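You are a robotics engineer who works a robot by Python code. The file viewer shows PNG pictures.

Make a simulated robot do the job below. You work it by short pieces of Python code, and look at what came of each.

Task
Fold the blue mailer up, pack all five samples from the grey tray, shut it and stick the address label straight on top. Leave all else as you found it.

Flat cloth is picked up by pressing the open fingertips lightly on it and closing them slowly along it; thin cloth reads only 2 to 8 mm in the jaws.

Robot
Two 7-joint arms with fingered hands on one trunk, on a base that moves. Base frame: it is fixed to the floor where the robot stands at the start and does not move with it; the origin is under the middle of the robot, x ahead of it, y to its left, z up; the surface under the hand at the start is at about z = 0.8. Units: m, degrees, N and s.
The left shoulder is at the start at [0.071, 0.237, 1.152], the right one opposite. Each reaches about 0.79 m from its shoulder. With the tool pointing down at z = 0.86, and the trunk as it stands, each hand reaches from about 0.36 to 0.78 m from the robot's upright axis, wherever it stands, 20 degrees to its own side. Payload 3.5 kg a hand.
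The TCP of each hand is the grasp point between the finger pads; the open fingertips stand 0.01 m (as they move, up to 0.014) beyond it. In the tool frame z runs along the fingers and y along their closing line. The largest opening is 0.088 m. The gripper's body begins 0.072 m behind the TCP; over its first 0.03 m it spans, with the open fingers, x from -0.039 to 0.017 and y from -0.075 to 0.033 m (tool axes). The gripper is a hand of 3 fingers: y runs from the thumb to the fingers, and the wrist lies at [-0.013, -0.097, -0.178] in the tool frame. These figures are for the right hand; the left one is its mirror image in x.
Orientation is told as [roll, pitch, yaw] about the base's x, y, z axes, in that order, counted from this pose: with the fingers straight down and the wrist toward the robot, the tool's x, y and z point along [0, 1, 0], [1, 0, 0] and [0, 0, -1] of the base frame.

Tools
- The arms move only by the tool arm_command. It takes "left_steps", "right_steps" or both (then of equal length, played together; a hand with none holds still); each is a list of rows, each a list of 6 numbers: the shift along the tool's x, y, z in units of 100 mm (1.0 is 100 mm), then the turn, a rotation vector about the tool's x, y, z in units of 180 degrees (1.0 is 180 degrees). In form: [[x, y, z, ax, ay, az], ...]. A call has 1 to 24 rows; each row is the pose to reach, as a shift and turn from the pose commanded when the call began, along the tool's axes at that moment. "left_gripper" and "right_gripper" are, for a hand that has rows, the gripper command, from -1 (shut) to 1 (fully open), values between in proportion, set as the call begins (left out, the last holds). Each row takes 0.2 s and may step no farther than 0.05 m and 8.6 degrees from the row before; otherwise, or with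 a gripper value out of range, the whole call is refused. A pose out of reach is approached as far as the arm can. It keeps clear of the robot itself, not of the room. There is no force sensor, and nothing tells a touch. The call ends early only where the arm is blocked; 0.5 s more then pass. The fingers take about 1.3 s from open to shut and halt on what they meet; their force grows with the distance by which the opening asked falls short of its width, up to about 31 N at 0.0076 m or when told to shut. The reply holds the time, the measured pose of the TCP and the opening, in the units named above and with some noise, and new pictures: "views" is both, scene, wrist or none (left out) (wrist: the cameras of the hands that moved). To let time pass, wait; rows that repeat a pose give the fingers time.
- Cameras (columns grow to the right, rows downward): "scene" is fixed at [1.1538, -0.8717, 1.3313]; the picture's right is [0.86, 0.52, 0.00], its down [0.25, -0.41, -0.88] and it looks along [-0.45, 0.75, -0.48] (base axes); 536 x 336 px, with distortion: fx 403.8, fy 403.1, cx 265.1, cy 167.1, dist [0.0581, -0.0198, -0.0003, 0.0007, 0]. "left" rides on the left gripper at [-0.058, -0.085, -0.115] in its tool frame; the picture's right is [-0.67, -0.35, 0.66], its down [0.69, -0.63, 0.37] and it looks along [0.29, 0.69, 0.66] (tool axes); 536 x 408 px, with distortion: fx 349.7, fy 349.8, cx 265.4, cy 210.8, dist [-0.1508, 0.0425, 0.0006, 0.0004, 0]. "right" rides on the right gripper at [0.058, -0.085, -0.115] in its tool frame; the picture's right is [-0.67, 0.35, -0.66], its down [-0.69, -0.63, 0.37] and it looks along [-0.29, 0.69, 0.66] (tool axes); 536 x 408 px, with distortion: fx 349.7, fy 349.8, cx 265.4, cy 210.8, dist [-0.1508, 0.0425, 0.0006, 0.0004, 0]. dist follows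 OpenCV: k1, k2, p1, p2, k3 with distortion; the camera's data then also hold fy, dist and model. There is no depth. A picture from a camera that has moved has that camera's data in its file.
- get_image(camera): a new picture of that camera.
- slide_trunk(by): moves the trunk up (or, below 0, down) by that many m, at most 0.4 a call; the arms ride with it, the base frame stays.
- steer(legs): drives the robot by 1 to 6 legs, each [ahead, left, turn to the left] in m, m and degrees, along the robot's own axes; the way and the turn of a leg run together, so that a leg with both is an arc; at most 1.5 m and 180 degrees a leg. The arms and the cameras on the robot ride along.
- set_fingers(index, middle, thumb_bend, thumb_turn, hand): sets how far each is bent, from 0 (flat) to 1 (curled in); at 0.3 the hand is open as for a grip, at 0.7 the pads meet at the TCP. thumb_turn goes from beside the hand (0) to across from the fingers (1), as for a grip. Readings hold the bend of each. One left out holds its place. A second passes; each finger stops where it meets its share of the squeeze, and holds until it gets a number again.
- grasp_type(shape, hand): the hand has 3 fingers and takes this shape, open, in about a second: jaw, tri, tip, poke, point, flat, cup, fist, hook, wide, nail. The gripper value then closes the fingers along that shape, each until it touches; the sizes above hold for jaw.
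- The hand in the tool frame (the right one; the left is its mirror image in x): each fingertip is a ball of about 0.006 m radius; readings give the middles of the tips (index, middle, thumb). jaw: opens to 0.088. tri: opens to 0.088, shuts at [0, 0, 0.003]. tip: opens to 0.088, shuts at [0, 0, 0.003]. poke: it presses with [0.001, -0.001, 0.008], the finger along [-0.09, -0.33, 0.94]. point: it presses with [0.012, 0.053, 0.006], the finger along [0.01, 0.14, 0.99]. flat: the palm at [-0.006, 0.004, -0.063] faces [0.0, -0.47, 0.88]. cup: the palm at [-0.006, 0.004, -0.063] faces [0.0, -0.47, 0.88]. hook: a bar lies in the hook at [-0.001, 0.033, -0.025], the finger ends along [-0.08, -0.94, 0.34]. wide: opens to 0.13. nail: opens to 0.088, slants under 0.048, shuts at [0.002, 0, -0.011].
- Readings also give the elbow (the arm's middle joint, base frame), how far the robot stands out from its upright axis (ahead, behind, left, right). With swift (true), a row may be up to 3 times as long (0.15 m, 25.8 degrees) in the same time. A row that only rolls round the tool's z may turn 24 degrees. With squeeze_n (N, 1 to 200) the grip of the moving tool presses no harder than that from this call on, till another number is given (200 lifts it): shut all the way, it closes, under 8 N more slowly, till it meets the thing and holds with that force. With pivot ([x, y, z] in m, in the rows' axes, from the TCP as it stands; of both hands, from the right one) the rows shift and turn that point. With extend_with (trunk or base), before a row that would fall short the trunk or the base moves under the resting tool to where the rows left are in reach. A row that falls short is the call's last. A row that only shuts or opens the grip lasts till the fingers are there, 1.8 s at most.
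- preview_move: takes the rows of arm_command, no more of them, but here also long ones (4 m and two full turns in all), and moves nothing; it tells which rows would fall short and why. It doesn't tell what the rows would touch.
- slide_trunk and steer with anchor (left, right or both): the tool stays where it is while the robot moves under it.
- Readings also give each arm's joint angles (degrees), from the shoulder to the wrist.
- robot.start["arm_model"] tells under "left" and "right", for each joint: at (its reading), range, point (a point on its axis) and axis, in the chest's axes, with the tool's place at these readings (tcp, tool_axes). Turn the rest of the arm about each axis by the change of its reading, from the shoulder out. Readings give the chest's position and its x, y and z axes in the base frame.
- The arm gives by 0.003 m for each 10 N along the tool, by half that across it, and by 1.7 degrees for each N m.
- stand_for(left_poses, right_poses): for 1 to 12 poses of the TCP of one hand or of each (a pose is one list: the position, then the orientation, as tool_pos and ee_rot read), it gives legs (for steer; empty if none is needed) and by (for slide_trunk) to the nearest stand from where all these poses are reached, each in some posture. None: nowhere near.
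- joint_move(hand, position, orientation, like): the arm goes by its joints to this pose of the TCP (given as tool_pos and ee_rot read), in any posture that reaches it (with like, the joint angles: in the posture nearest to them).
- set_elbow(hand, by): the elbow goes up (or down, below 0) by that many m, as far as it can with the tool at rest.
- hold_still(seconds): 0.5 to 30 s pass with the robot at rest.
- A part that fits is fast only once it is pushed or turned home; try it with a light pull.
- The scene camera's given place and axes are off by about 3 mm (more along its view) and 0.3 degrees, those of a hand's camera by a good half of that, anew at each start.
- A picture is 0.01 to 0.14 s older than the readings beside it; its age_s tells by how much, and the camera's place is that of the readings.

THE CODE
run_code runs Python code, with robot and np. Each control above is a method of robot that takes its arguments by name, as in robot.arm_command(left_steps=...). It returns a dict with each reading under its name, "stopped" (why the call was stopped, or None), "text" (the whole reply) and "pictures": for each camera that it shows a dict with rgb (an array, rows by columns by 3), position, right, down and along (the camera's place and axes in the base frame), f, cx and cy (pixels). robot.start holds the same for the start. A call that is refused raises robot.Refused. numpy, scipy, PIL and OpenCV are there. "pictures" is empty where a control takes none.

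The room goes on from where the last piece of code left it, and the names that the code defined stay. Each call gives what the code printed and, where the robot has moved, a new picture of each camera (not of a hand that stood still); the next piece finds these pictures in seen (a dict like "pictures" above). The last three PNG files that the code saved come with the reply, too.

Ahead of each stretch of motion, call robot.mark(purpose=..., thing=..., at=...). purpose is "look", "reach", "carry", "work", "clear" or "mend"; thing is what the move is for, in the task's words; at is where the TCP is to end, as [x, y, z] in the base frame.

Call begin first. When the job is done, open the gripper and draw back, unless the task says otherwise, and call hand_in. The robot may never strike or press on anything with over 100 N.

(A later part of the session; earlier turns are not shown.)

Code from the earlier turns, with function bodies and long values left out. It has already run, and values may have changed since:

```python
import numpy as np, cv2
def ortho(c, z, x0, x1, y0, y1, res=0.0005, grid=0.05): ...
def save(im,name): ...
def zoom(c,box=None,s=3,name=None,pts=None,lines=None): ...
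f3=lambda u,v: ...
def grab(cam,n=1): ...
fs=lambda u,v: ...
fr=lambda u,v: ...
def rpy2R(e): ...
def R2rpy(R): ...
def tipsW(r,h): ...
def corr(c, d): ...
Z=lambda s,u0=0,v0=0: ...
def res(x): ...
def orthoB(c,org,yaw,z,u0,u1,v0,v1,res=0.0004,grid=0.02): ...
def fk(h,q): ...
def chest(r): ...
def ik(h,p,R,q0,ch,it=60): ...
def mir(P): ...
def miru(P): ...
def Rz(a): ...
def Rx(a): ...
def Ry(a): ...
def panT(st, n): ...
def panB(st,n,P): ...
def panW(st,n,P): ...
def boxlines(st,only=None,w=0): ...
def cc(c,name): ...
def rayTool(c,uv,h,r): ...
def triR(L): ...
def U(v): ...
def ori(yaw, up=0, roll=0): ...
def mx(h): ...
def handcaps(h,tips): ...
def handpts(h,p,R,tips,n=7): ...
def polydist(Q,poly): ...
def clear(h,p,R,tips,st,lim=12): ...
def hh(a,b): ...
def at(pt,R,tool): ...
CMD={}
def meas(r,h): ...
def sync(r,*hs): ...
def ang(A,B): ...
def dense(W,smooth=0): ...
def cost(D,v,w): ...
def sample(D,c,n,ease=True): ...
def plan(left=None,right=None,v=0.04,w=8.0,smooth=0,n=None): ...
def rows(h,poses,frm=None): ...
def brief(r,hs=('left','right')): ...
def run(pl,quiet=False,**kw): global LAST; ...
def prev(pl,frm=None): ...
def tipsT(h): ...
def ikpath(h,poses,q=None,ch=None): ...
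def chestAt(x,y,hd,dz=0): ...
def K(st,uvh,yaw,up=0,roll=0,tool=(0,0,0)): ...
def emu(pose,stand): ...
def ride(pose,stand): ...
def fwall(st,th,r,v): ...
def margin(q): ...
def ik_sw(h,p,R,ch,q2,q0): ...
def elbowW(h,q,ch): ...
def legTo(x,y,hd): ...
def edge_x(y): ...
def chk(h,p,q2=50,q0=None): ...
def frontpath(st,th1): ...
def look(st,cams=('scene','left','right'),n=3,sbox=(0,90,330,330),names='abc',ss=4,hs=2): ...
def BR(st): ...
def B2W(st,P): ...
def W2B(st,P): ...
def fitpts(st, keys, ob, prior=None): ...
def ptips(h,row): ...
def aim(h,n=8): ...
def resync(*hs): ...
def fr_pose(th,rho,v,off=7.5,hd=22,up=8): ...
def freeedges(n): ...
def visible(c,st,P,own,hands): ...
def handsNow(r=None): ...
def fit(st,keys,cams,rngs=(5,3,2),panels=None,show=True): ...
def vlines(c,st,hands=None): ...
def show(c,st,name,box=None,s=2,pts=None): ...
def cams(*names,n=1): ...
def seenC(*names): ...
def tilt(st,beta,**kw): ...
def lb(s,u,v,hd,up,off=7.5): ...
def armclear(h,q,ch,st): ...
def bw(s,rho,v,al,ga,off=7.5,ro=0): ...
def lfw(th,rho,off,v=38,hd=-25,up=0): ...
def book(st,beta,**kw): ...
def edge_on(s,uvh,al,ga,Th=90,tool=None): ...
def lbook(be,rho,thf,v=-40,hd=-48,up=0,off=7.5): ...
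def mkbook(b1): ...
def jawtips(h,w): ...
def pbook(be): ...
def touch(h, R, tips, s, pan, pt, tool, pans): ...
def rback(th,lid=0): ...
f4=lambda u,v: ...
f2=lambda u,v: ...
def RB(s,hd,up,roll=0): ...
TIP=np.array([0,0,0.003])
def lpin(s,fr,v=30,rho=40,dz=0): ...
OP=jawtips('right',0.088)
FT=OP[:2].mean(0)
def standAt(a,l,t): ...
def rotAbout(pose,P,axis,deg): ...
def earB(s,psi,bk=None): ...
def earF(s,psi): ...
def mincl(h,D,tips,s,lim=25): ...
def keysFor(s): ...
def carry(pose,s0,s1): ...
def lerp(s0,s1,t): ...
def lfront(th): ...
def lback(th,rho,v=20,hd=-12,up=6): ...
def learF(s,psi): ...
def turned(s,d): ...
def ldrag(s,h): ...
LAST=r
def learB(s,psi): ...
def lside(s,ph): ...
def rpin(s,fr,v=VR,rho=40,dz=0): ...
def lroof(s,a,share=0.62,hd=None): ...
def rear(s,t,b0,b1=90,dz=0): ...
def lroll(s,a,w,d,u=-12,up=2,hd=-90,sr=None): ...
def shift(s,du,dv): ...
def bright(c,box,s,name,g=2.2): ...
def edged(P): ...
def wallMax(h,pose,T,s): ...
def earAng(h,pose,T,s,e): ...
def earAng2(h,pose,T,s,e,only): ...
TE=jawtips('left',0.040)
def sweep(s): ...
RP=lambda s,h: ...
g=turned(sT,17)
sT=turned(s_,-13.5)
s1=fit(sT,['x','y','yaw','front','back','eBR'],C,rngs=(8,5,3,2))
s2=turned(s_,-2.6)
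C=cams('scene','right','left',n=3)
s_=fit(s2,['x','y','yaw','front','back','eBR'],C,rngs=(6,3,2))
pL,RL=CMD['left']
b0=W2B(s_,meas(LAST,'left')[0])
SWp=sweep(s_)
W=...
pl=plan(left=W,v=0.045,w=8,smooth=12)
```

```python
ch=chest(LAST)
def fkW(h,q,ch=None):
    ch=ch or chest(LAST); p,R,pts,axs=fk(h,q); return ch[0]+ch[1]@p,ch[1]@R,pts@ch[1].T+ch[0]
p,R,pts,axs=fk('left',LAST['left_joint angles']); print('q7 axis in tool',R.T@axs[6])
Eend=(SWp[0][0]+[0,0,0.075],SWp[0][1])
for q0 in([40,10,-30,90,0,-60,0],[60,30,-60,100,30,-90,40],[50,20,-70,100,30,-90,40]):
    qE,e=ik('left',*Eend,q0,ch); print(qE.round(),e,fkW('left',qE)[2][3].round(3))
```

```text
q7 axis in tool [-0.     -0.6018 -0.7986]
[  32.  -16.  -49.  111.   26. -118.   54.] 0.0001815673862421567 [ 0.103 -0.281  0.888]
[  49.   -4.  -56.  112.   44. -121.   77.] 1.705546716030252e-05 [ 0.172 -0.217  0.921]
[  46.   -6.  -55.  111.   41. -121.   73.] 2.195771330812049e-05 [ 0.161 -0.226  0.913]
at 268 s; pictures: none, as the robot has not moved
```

```python
def P6(pose): return [float(x) for x in np.r_[pose[0],R2rpy(pose[1])]]
def rside(s,ph,u0=-54):
    I=lambda ys:float(np.interp(ph,(0,30,60,90),ys))
    s=dict(s,outR=ph,strR=0,inR=0)
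    R=RB(s,I((86,88,90,90)),I((56,50,38,24)))
    p,w=touch('right',R,OP,s,'inR',(I((u0,-44,-36,-28)),-264),FT,('inR','strR','outR'))
    return p,s,w
RS=[rside(s_,ph)[0] for ph in(0,30,60,80)]
o=robot.stand_for(left_poses=[P6(p_) for p_ in [Eend]+SWp[::2]+[SWp[-1]]],right_poses=[P6(p_) for p_ in RS]); print(o['text'] if o else o)
def jpath(h,q0,q1,n=30,ch=None): return [fkW(h,np.array(q0)+(np.array(q1)-q0)*t,ch) for t in np.linspace(0,1,n)]
up1=(pL+[0,0,0.065],RL)
for S in (up1,K(s_,(-50,110,125),-75,0,0),K(s_,(-80,70,125),-60,5,0)):
    qS=ikpath('left',dense([CMD['left'],up1,S])[::10]+[S])[-1][0]
    for q2 in(0,20,40):
        qE,e=ik_sw('left',*Eend,ch,q2,[50,q2,-60,110,50,-110,80])
        J=jpath('left',qS,qE); TP=np.array([j[0] for j in J]); B=W2B(s_,TP)
        print(qS.round(),qE.round(),round(e,3),'elb',J[-1][2][3].round(2),'max u',B[:,0].max().round(),'h',B[:,2].min().round(),B[:,2].max().round(),mincl('left',[j[:2] for j in J],TE,s_,30))
```

```text
legs: []
by: 0.0
[ 90.  28. -77.  47. -92.  96.  64.] [  54.    0.  -60.  112.   48. -120.   84.] 0.0 elb [ 0.19 -0.2   0.94] max u 102.0 h 89.0 173.0 {'outL': (11.5, 't2', 1), 'strL': (9.2, 't2', 1), 'inL': (10.7, 't2', 1), 'eBL': (21.9, 't2', 1), 'eFL': (24.2, 't2', 1), 'back': (18.5, 't2', 6), 'lid': (-6.8, 't2', 10), 'dustR': (-7.0, 'm2', 9), 'eFR': (23.0, 't2', 28)}
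[ 90.  28. -77.  47. -92.  96.  64.] [100.  14. -90. 113.  63. -91. 117.] 0.006 elb [ 0.28 -0.17  1.16] max u 80.0 h 101.0 218.0 {'outL': (21.8, 't2', 1), 'strL': (20.2, 't2', 1), 'inL': (21.4, 'm3', 0), 'lid': (4.7, 'm3', 8), 'dustR': (-3.6, 'm3', 11), 'tuck': (25.2, 'm1', 9), 'eFR': (28.0, 't2', 29)}
[ 90.  28. -77.  47. -92.  96.  64.] [ 99.  15. -90. 114.  63. -90. 117.] 0.026 elb [ 0.28 -0.17  1.16] max u 78.0 h 101.0 218.0 {'outL': (21.8, 't2', 1), 'strL': (20.2, 't2', 1), 'inL': (21.4, 'm3', 0), 'lid': (4.7, 'm3', 9), 'dustR': (-2.1, 'm3', 11), 'tuck': (25.4, 'm1', 9), 'eFR': (29.0, 't2', 29)}
[ 82.  42. -67.  70. -88.  86.  85.] [  54.    0.  -60.  112.   48. -120.   84.] 0.0 elb [ 0.19 -0.2   0.94] max u 77.0 h 110.0 211.0 {'lid': (11.0, 'm3', 12), 'tuck': (15.4, 'm3', 12), 'dustR': (-3.6, 'm3', 17), 'eFR': (24.3, 't2', 28)}
[ 82.  42. -67.  70. -88.  86.  85.] [100.  14. -90. 113.  63. -91. 117.] 0.006 elb [ 0.28 -0.17  1.16] max u 45.0 h 110.0 246.0 {'eFR': (28.0, 't2', 29)}
[ 82.  42. -67.  70. -88.  86.  85.] [ 99.  15. -90. 114.  63. -90. 117.] 0.026 elb [ 0.28 -0.17  1.16] max u 44.0 h 111.0 246.0 {'eFR': (29.0, 't2', 29)}
[ 73.  50. -62.  93. -92.  68. 117.] [  54.    0.  -60.  112.   48. -120.   84.] 0.0 elb [ 0.19 -0.2   0.94] max u 47.0 h 110.0 247.0 {'tuck': (25.3, 'm3', 18), 'lid': (24.8, 'm3', 18), 'dustR': (26.0, 'm3', 19), 'eFR': (26.2, 't2', 28)}
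[ 73.  50. -62.  93. -92.  68. 117.] [100.  14. -90. 113.  63. -91. 117.] 0.006 elb [ 0.28 -0.17  1.16] max u 12.0 h 110.0 263.0 {'eFR': (28.0, 't2', 29)}
[ 73.  50. -62.  93. -92.  68. 117.] [ 99.  15. -90. 114.  63. -90. 117.] 0.026 elb [ 0.28 -0.17  1.16] max u 10.0 h 111.0 263.0 {'eFR': (29.0, 't2', 29)}
at 268 s; pictures: scene
```

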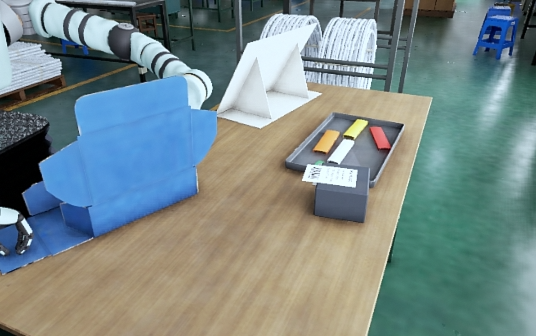

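```python
S=K(s_,(-110,50,135),-55,8,0); Eend=(SWp[0][0]+[0,0,0.095],SWp[0][1])
W=[(pL+[0,0,0.012],RL),(pL+[0,0,0.06],RL),K(s_,(-60,95,125),-72,0,0),S]
pl=plan(left=W,v=0.04,w=8,smooth=10); pl['left']=[(pL,RL),(pL+[0,0,0.001],RL)]+pl['left']; print(prev(pl))
robot.mark(purpose='clear',thing='left side wall of the mailer',at=[float(x) for x in S[0]])
r=run(pl,left_gripper=2*0.040/0.088-1)
qS=np.array(r['left_joint angles']); ch=chest(r)
qE,e=ik_sw('left',*Eend,ch,6,[65,5,-70,112,55,-115,95]); print(qE.round(),e)
J=jpath('left',qS,qE); B=W2B(s_,np.array([j[0] for j in J])); print(J[-1][2][3].round(2),B.max(0).round(),B.min(0).round(),mincl('left',[j[:2] for j in J],TE,s_,60))
C=cams('scene','right','left',n=3)
s1=fit(s_,['x','y','yaw','front','back','eBR'],C,rngs=(5,3,2))
show(C[2],s1,'c.png'); bright(C[1],(0,0,536,408),2,'b.png')
```

```text
every row is in reach
left fingertips at the last pose, as now bent (base frame): [[0.393, -0.275, 0.935], [0.408, -0.272, 0.936], [0.396, -0.258, 0.933]]
  > left joints allow a turn about the tool's z of: [360.0, -20.0]
left t 272.3 [ 0.3951 -0.2713  0.9361] [ -0.6  -8.1 -72. ] err mm [ 1.1 -3.3 -0.7] deg 0.7 w 0.04 q [ 69  55 -59 106 -95  61 132]
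[  68.    6.  -64.  113.   60. -119.   97.] 1.5709271369334093e-10
[ 0.24 -0.18  1.  ] [ 29.  47. 291.] [-110. -175.  130.] {'front': (55.2, 'm3', 0), 'tuck': (44.0, 'm2', 19), 'lid': (46.9, 'm3', 20), 'dustR': (47.9, 'm3', 21), 'eFR': (46.7, 't2', 29)}
{'x': (0.4829, 0.3), 'y': (-0.3533, 0.3), 'yaw': (-17.8, 0.1), 'front': (81.1, 0.3), 'back': (85.3, 0.2), 'eBR': (63.8, 0.6)} n 347 med 0.51
at 272 s; pictures: scene, left, c.png, b.png
```

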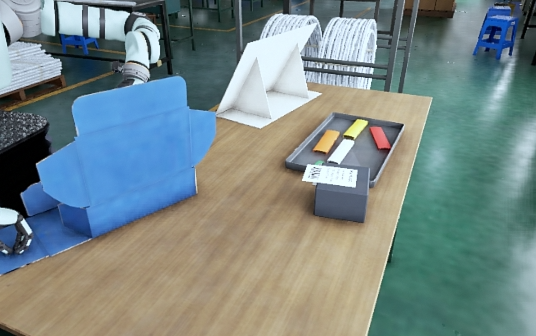

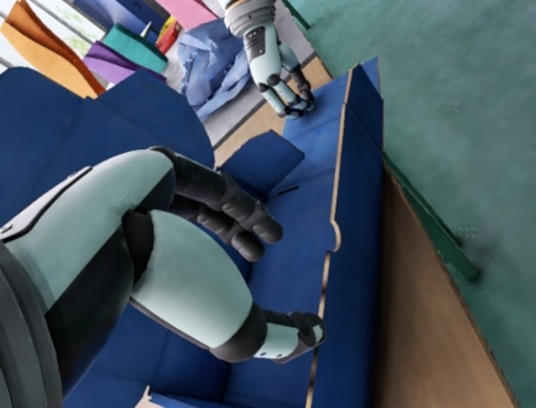

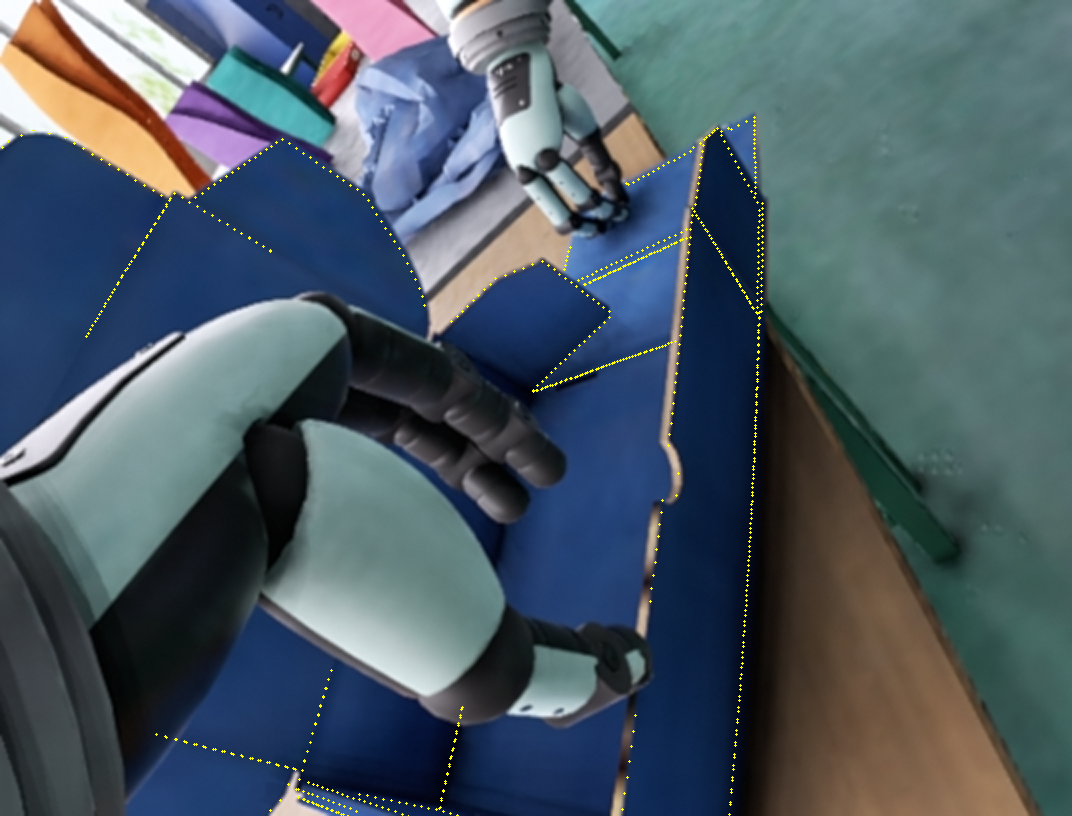

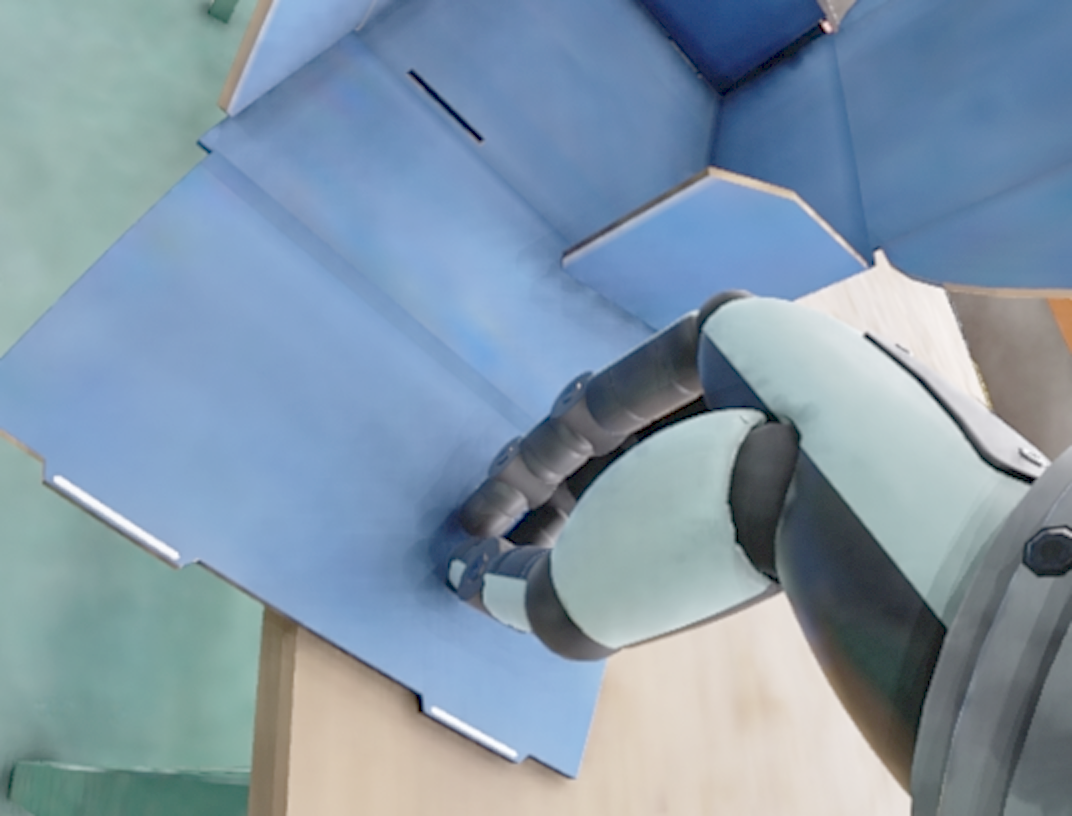

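```python
s_=dict(s1)
SW=[((-108,-172,28),-6,8,6),((-88,-174,28),-10,8,6),((-64,-174,27),-14,8,6),((-45,-168,25),-16,8,6),((-33,-156,22),-14,8,5),((-30,-138,18),-8,8,2),((-31,-122,14),-3,8,0),((-31,-114,11),-2,8,-2)]
SWp=sweep(s_); Eend=(SWp[0][0]+[0,0,0.09],SWp[0][1])
robot.mark(purpose='reach',thing='front right ear of the mailer',at=[float(x) for x in SWp[0][0]])
r=robot.joint_move(hand='left',position=[float(x) for x in Eend[0]],orientation=[float(x) for x in R2rpy(Eend[1])],like=[float(x) for x in qE]); LAST=r
CMD['left']=Eend; brief(r)
C=cams('scene','right','left',n=2)
s1=fit(s_,['x','y','yaw','front','back','eBR'],C,rngs=(5,3,2))
SWp=sweep(s1); pl=plan(left=SWp,v=0.03,smooth=6); print(prev(pl))
print(mincl('left',dense([CMD['left'],SWp[0]]),TE,s1,25))
show(C[2],s1,'c.png')
```

```text
left t 275.7 [ 0.3513 -0.4951  0.9271] [  6.   -7.8 -24.5] err mm [-0.   0.2  0.6] deg 0.2 w 0.0397 q [  72    7  -68  114   61 -117  101]
right t 275.7 [ 0.4309 -0.5976  0.8128] [-0.2 -0.3 64.8] err mm [0.8 3.5 5. ] deg 1.3 w 0.0068 q [   8   22   12  120   88 -113    0]
{'x': (0.4827, 0.4), 'y': (-0.3527, 0.3), 'yaw': (-17.9, 0.1), 'front': (83.6, 0.5), 'back': (84.7, 0.2), 'eBR': (64.4, 0.5)} n 345 med 0.63
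every row is in reach
left fingertips at the last pose, as now bent (base frame): [[0.466, -0.474, 0.819], [0.471, -0.461, 0.819], [0.418, -0.451, 0.814]]
{'eFR': (12.2, 't1', 45)}
at 276 s; pictures: scene, left, c.png
```

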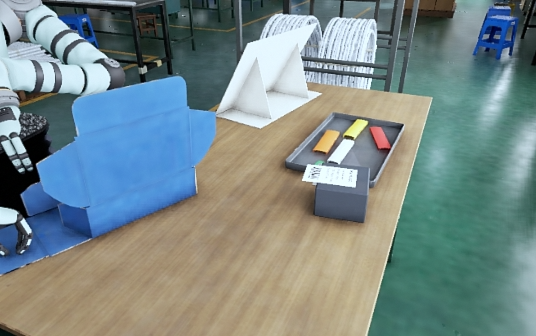

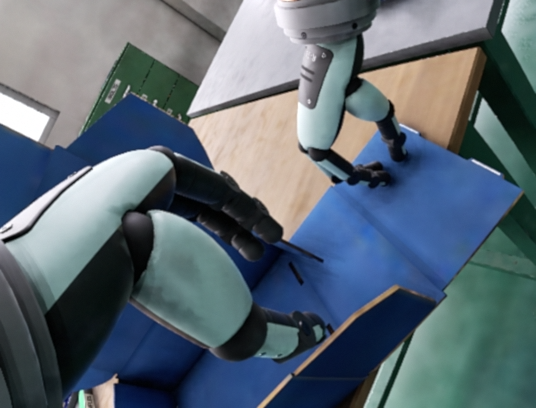

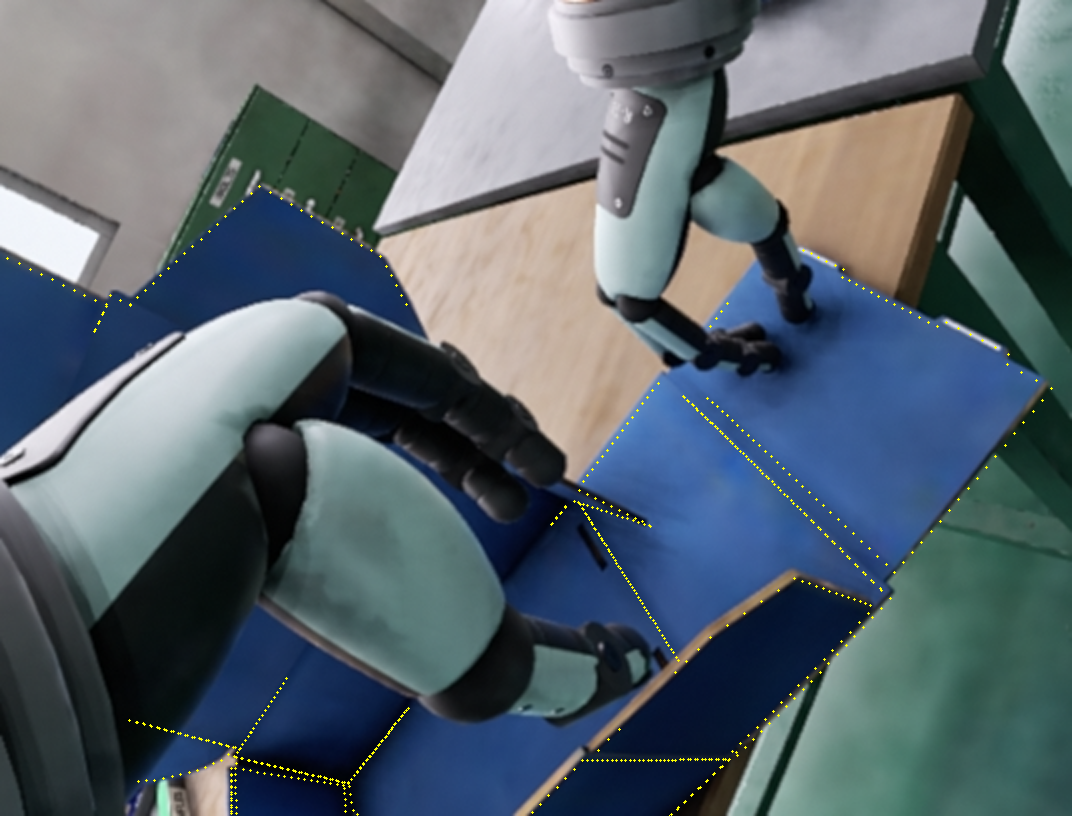

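```python
s_=dict(s1)
SWp=sweep(s_)+[K(s_,(-31,-113,3.0),-2,8,-2,TE[2])]
robot.mark(purpose='reach',thing='front right ear of the mailer',at=[float(x) for x in SWp[0][0]])
r=run(plan(left=SWp[:1],v=0.04),quiet=True)
robot.mark(purpose='work',thing='right ears of the mailer',at=[float(x) for x in SWp[-1][0]])
r=run(plan(left=SWp[1:],v=0.016,smooth=3))
C=cams('scene','right','left',n=3)
s1=fit(dict(s_,eFR=112,eBR=118),['x','y','yaw','front','back','eBR','eFR'],C,rngs=(8,5,3,2))
show(C[0],s1,'a.png',(0,30,260,320),3); show(C[1],s1,'b.png'); show(C[2],s1,'c.png')
print(W2B(s1,tipsW(r,'left')))
```

```text
> left joints allow a turn about the tool's z of: [40.0, -60.0]
left t 279.5 [ 0.4425 -0.4608  0.8157] [ -2.1  -7.7 -19.5] err mm [-0.7 -1.4  4.2] deg 0.3 w 0.0394 q [ 67  14 -75  93  42 -75  86]
{'x': (0.4818, 0.6), 'y': (-0.353, 0.3), 'yaw': (-17.6, 0.1), 'front': (85.6, 1.7), 'back': (84.6, 0.2), 'eBR': (119.3, 2.4), 'eFR': (115.6, 1.2)} n 213 med 0.44
[[  20.9716 -121.1024   13.78  ]
 [  20.9776 -105.0049   13.1149]
 [ -29.0362 -114.305     8.9215]]
at 279 s; pictures: scene, left, a.png, b.png, c.png
```

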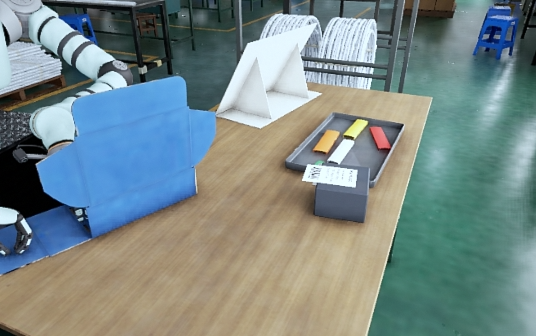

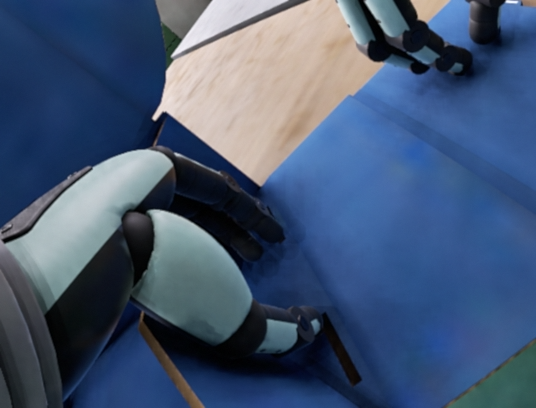

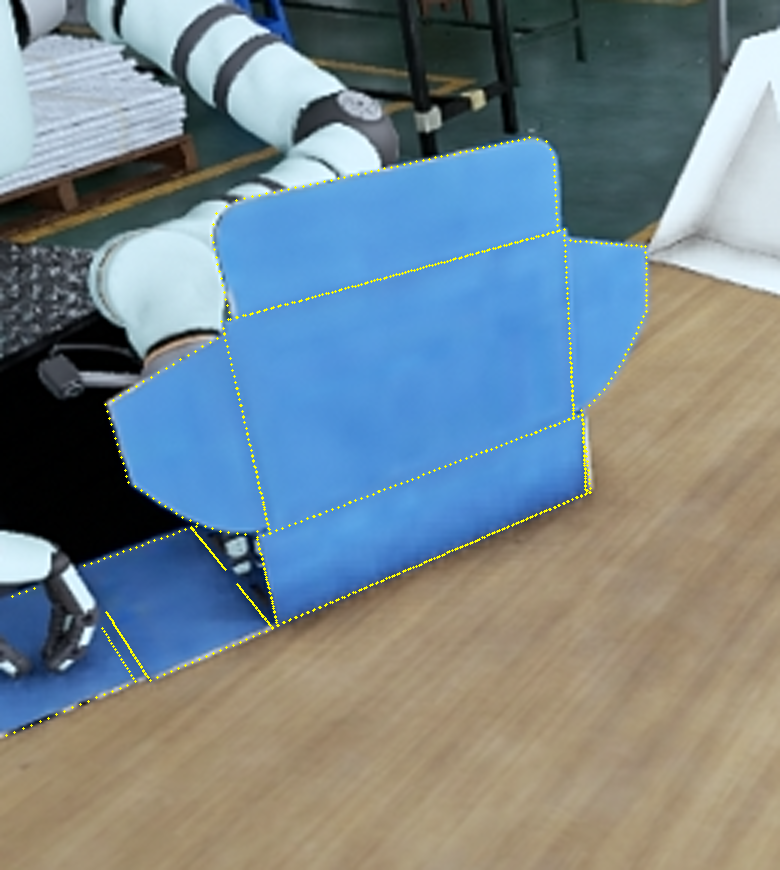

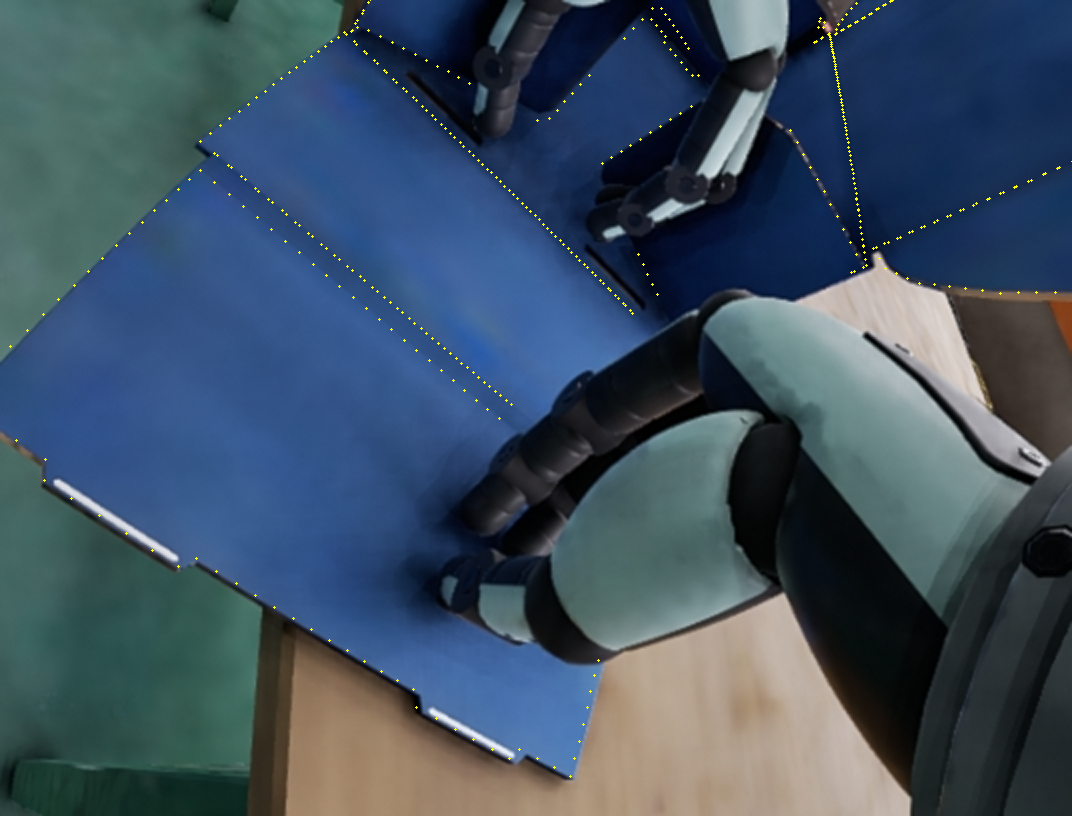

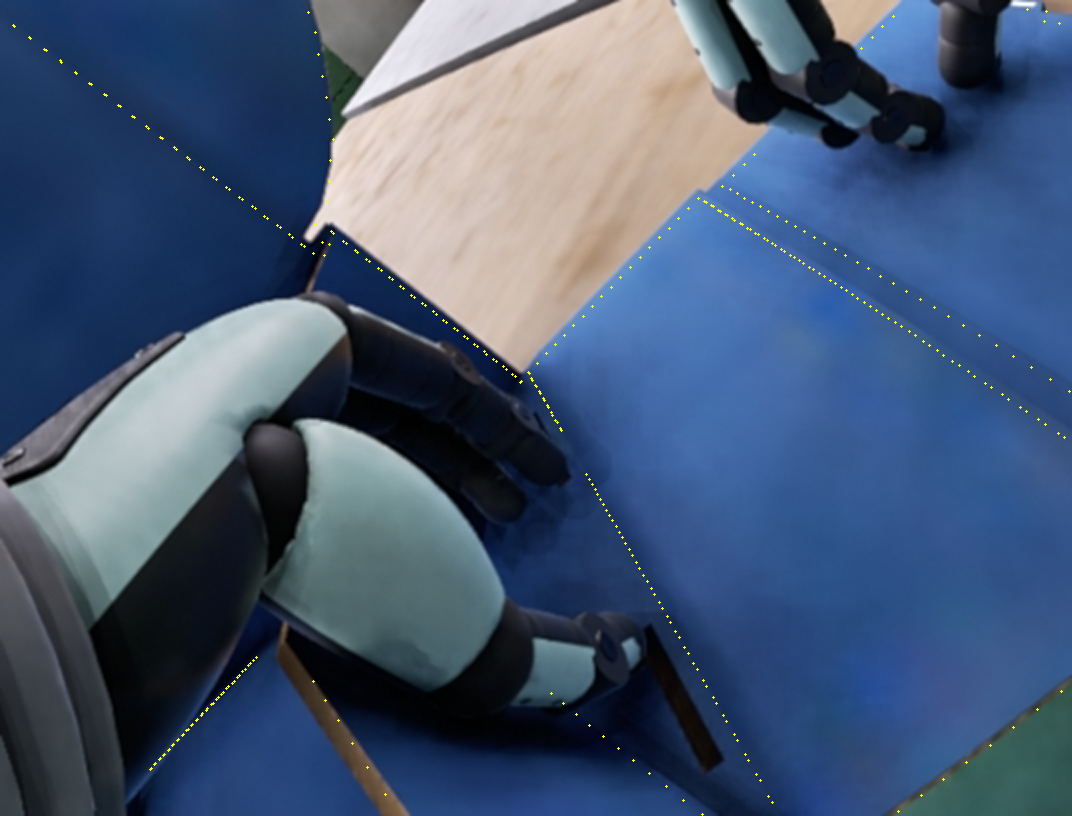

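```python
s_=dict(s1,outR=0,strR=0,inR=0)
R0_=RB(s_,86,56)
A1=K(s_,(16,-262,34),83,4,0,TIP); A2=K(s_,(-50,-300,50),85,26,0,FT); A3=at(B2W(s_,(-62,-316,10)),RB(s_,86,50),FT); A4=at(B2W(s_,(-60,-304,-20)),R0_,FT); A5=at(B2W(s_,(-55,-268,-19)),R0_,FT)
pl=plan(right=[A1,A2,A3,A4,A5],v=0.035,w=8,smooth=10)
print(len(pl['right']),prev(pl)); print(mincl('right',pl['right'],OP,s_,25))
RS=[rside(s_,ph) for ph in(0,10,20,30,40,50,60,68,74)]
for p_,s,w in RS: print(s['outR'],w,{k:x for k,x in clear('right',*p_,OP,s,20).items() if k!='inR'},hh(('left',*meas(LAST,'left'),tipsT('left')),('right',*p_,OP)),min(clear('left',*meas(LAST,'left'),tipsT('left'),s,500)[k] for k in('outR','strR','inR')))
pl2=plan(right=[A1,A2,A3,A4,A5]+[x[0] for x in RS]); print(prev(pl2))
for q,e in ikpath('right',pl2['right'])[::3]: print(q.round(),round(e,4),elbowW('right',q,chest(LAST)).round(2))
```

```text
10 every row is in reach
right fingertips at the last pose, as now bent (base frame): [[0.333, -0.61, 0.746], [0.346, -0.615, 0.747], [0.334, -0.622, 0.732]]
{'outR': (16.4, 'i3', 0), 'strR': (15.5, 'i3', 0), 'inR': (-7.0, 'm2', 9), 'table': (14.0, 't2', 0)}
0 ('inR', 'm2') {} (144, 't2', 'm3') (6.6, 't2')
10 ('inR', 'm2') {} (134, 'cam', 'i2') (6.4, 't2')
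20 ('inR', 'm2') {} (115, 'cam', 'i2') (6.3, 't2')
30 ('inR', 'm2') {} (95, 'cam', 'i3') (6.1, 't2')
40 ('inR', 'm2') {} (77, 'cam', 'i3') (5.9, 'i3')
50 ('inR', 'm2') {} (60, 'cam', 'i3') (4.7, 'i3')
60 ('inR', 'm2') {} (47, 'cam', 'i3') (3.2, 'i3')
68 ('inR', 'm2') {} (42, 'cam', 'i3') (1.7, 'i3')
74 ('inR', 'm2') {} (41, 'cam', 'i3') (0.5, 'i3')
every row is in reach
right fingertips at the last pose, as now bent (base frame): [[0.38, -0.541, 0.909], [0.393, -0.545, 0.909], [0.38, -0.557, 0.9]]
[   6.   24.   14.  122.   93. -113.   -0.] 0.0 [ 0.14 -0.78  0.87]
[ -18.   13.   34.  126.  120. -105.  -32.] 0.0002 [ 0.   -0.77  0.88]
[ -18.    7.   35.  101.  142. -109.  -59.] 0.0001 [-0.01 -0.74  0.87]
[ -12.    3.   32.   96.  139. -107.  -64.] 0.0001 [ 0.02 -0.71  0.85]
[ -9.  12.  27. 123. 122. -97. -35.] 0.0002 [ 0.04 -0.75  0.86]
at 279 s; pictures: scene
```

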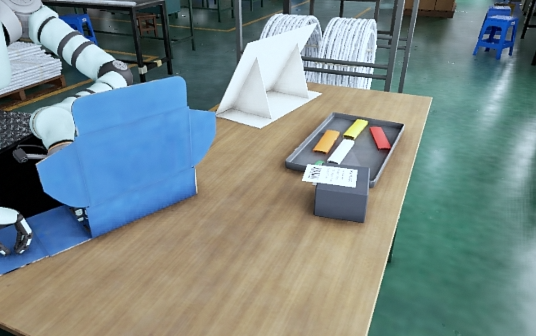

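```python
A5=(RS[0][0][0]+[0,0,-0.009],RS[0][0][1]); A4=(A5[0]+BR(s_)@[-0.005,-0.04,0.0],A5[1])
A3=at(B2W(s_,(-62,-324,6)),RB(s_,86,50),FT)
pl=plan(right=[A1,A2,A3,A4,A5],v=0.035,w=8,smooth=8)
print(W2B(s_,A5[0]+A5[1]@FT),mincl('right',dense(pl['right']),OP,s_,25))
pl['right']=[(CMD['right'][0]+[0,0,0.010],CMD['right'][1])]+pl['right']
robot.mark(purpose='reach',thing='right flap of the mailer',at=[float(x) for x in A5[0]])
r=run(pl,right_gripper=1)
robot.mark(purpose='work',thing='right side wall of the mailer',at=[float(x) for x in RS[3][0][0]])
r=run(plan(right=[x[0] for x in RS[:4]],v=0.022))
C=cams('scene','right','left',n=3)
s1=fit(dict(s_,outR=28),['x','y','yaw','outR','inR'],C,rngs=(8,5,3,2))
show(C[0],s1,'a.png',(0,30,260,320),3); show(C[1],s1,'b.png'); show(C[2],s1,'c.png')
```

```text
[ -54.  -264.   -40.4] {'outR': (15.9, 'i3', 0), 'strR': (15.1, 'i3', 0), 'inR': (7.3, 'm1', 143), 'table': (14.0, 't2', 0)}
  > right joints allow a turn about the tool's z of: [80.0, -150.0]
right t 282.3 [ 0.3354 -0.6154  0.72  ] [ -0.3 -56.6  68.5] err mm [-1.8  0.4 -1.6] deg 0.6 w 0.0813 q [ -12    7   25   86  144 -102  -78]
  > right joints allow a turn about the tool's z of: [90.0, -180.0]
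right t 285.0 [ 0.3481 -0.6149  0.8169] [ -0.5 -50.4  70.6] err mm [-1.2 -0.9 -2. ] deg 0.5 w 0.0818 q [-18  15  22 111 136 -88 -62]
{'x': (0.4817, 0.7), 'y': (-0.3531, 0.4), 'yaw': (-17.0, 0.2), 'outR': (21.0, 0.5), 'inR': (16.2, 2.5)} n 201 med 0.42
at 288 s; pictures: scene, right, a.png, b.png, c.png
```

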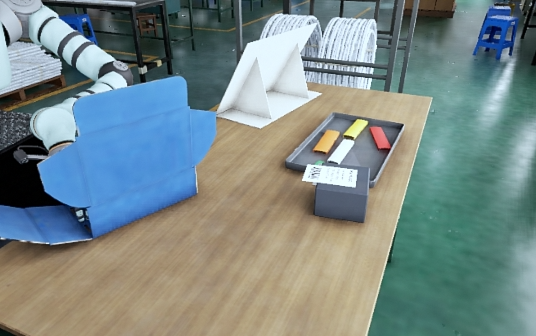

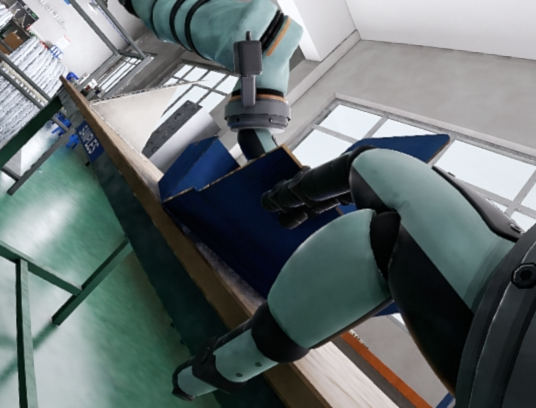

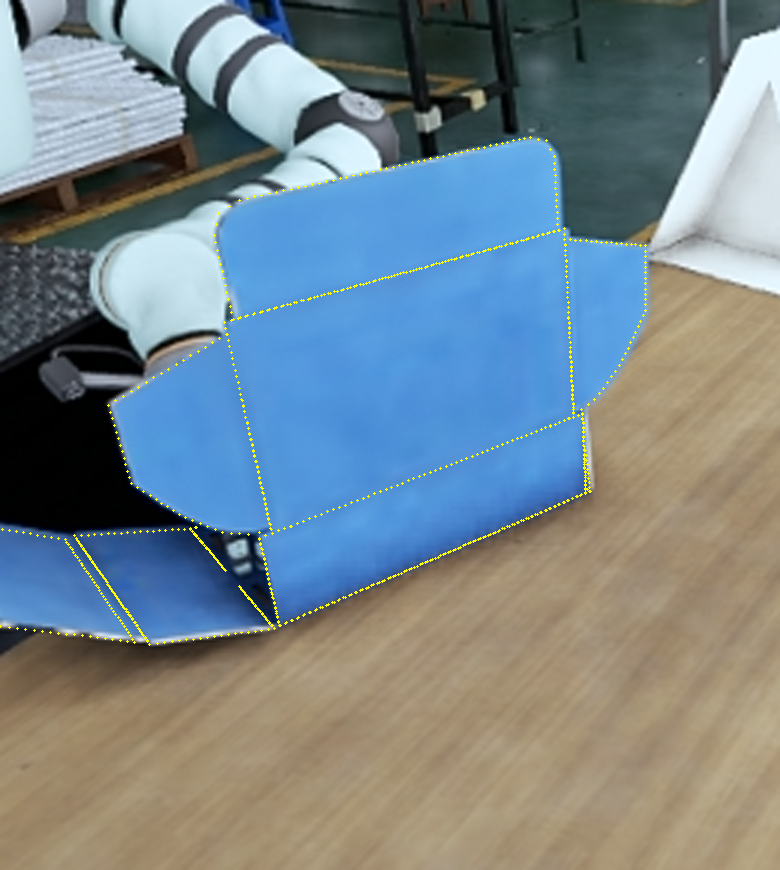

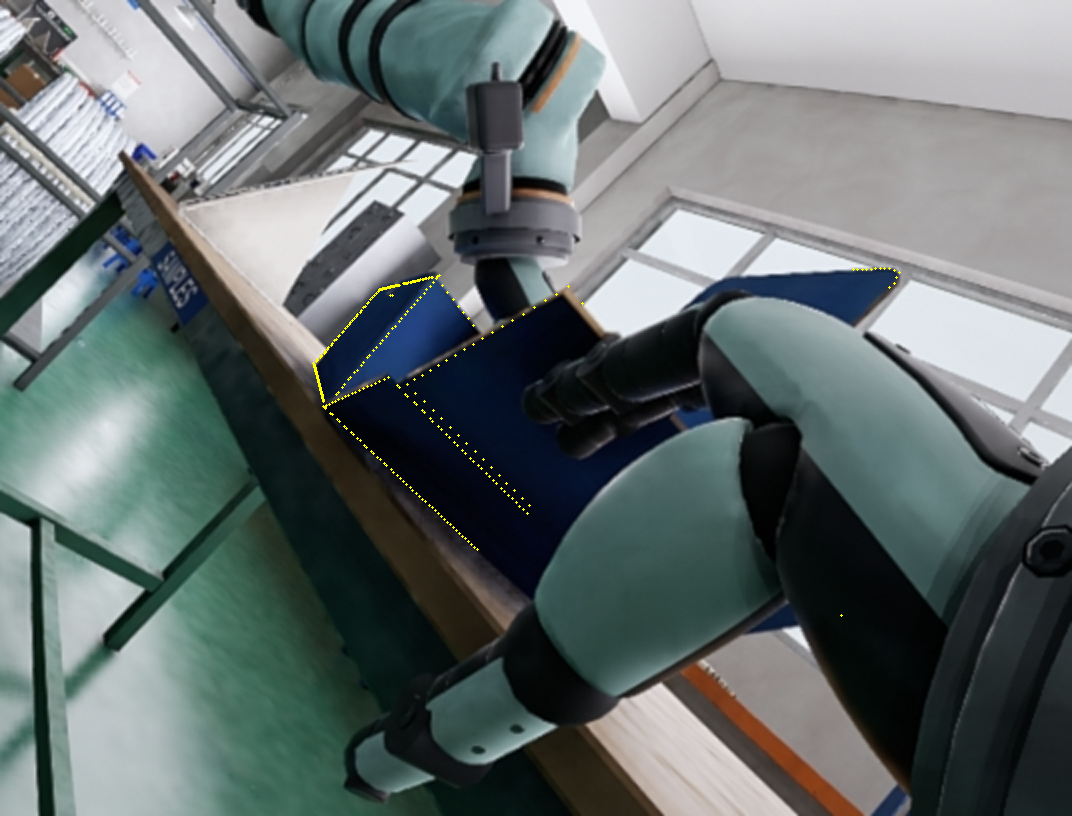

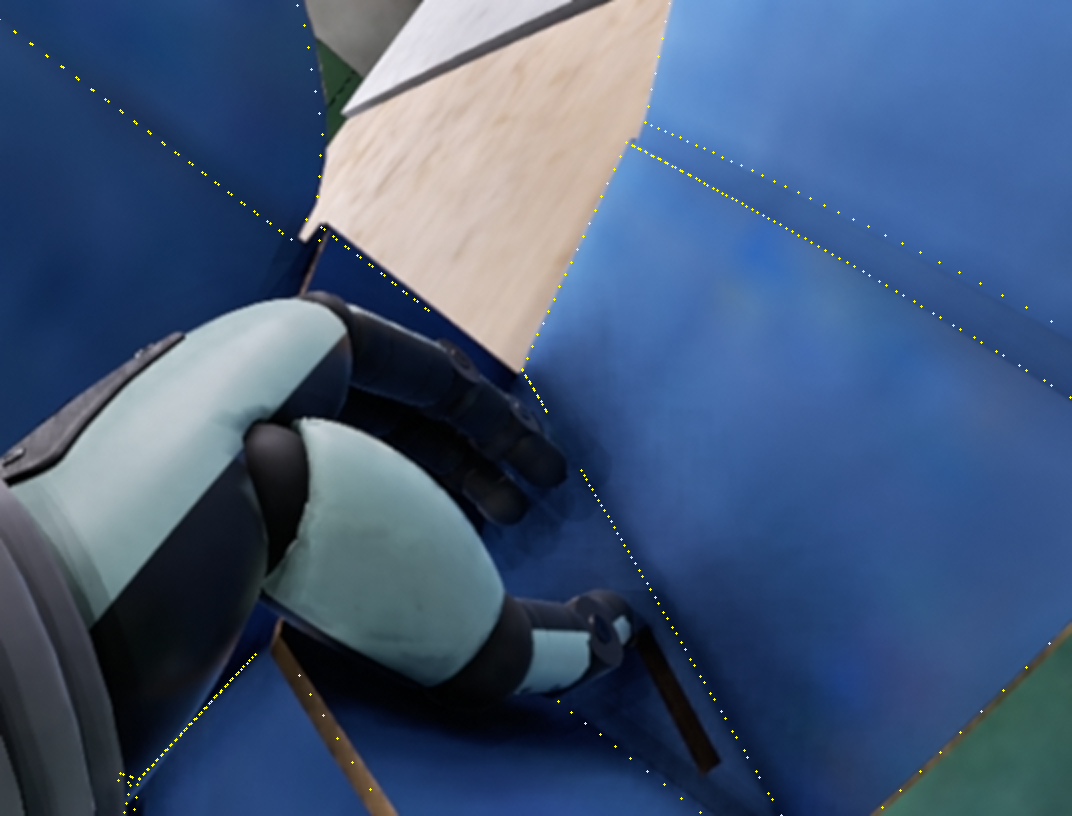

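```python
s_=dict(s1)
print(W2B(s_,tipsW(LAST,'left')))
def rside(s,ph,b=18):
    I=lambda ys:float(np.interp(ph+b,(0,30,60,90,110),ys))
    s=dict(s,outR=ph,strR=b*0.55,inR=b*0.45)
    R=RB(s,I((86,88,90,90,90)),I((56,51,40,27,19)))
    p,w=touch('right',R,OP,s,'inR',(I((-54,-45,-34,-22,-18)),-262),FT,('inR','strR','outR'))
    return p,s,w
RS=[rside(s_,ph) for ph in(21,30,40,50,60,66,72)]
Lp=(*meas(LAST,'left'),tipsT('left'))
for p_,s,w in RS: print(s['outR'],w,((p_[0]-CMD['right'][0])*1000).round(),{k:x for k,x in clear('right',*p_,OP,s,20).items() if k!='inR'},hh(('left',*Lp),('right',*p_,OP)),[clear('left',*Lp,s,500)[k] for k in('outR','inR')])
print(prev(plan(right=[x[0] for x in RS[1:]])))
```

```text
[[  21.5376 -121.8532   14.2702]
 [  22.6841 -107.4877   14.1363]
 [ -30.4618 -114.2971    9.8426]]
21 ('inR', 'm2') [ 5. -3.  0.] {} (97, 'cam', 'i2') [(6.8, 't2'), (72.4, 'i2')]
30 ('inR', 'm2') [11.  4. 23.] {} (81, 'cam', 'i3') [(6.7, 'i3'), (58.1, 'cam')]
40 ('inR', 'm2') [19. 16. 45.] {} (66, 'cam', 'i3') [(5.8, 'i3'), (39.8, 'cam')]
50 ('inR', 'm2') [28. 31. 65.] {} (54, 'cam', 'i3') [(4.5, 'i3'), (22.7, 'cam')]
60 ('inR', 'm2') [38. 49. 81.] {} (48, 'cam', 'i3') [(2.8, 'i3'), (11.3, 'cam')]
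66 ('inR', 'm2') [44. 61. 89.] {} (44, 'palm1', 'i3') [(1.6, 'i3'), (9.9, 'cam')]
72 ('inR', 'm2') [50. 73. 96.] {} (34, 'palm1', 'i3') [(0.4, 'i3'), (12.1, 'ring')]
every row is in reach
right fingertips at the last pose, as now bent (base frame): [[0.406, -0.497, 0.934], [0.42, -0.501, 0.933], [0.385, -0.583, 0.889]]
at 291 s; pictures: scene
```

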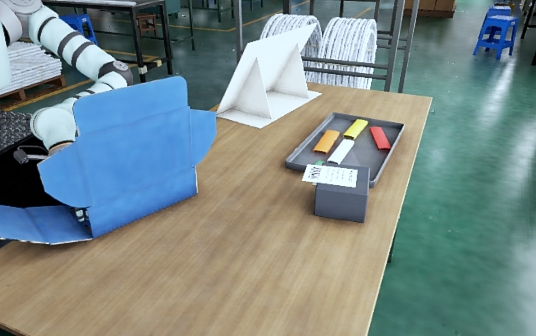

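```python
RS=[rside(s_,ph) for ph in(30,40,50,60,66,71)]
robot.mark(purpose='work',thing='right side wall of the mailer',at=[float(x) for x in RS[-1][0][0]])
r=run(plan(right=[x[0] for x in RS],v=0.022))
C=cams('scene','right','left',n=2)
s1=fit(RS[-1][1],['x','y','yaw','outR','inR'],C,rngs=(8,5,3,2))
show(C[0],s1,'a.png',(0,30,260,320),3); show(C[1],s1,'b.png'); show(C[2],s1,'c.png')
print(W2B(s1,tipsW(r,'left')))
```

```text
> right joints allow a turn about the tool's z of: [40.0, -220.0]
right t 293.1 [ 0.3976 -0.5448  0.9122] [ -0.5 -27.7  73.1] err mm [-0.6 -1.9 -1.3] deg 0.5 w 0.0818 q [  0  36  10 131 104 -78 -14]
{'x': (0.4843, 0.3), 'y': (-0.3527, 0.5), 'yaw': (-17.6, 0.1), 'outR': (70.7, 0.8), 'inR': (7.9, 1.9)} n 183 med 0.41
[[  19.8795 -120.9213   12.959 ]
 [  19.779  -107.2873   13.3111]
 [ -24.8342 -114.7473    9.0898]]
at 296 s; pictures: scene, right, a.png, b.png, c.png
```

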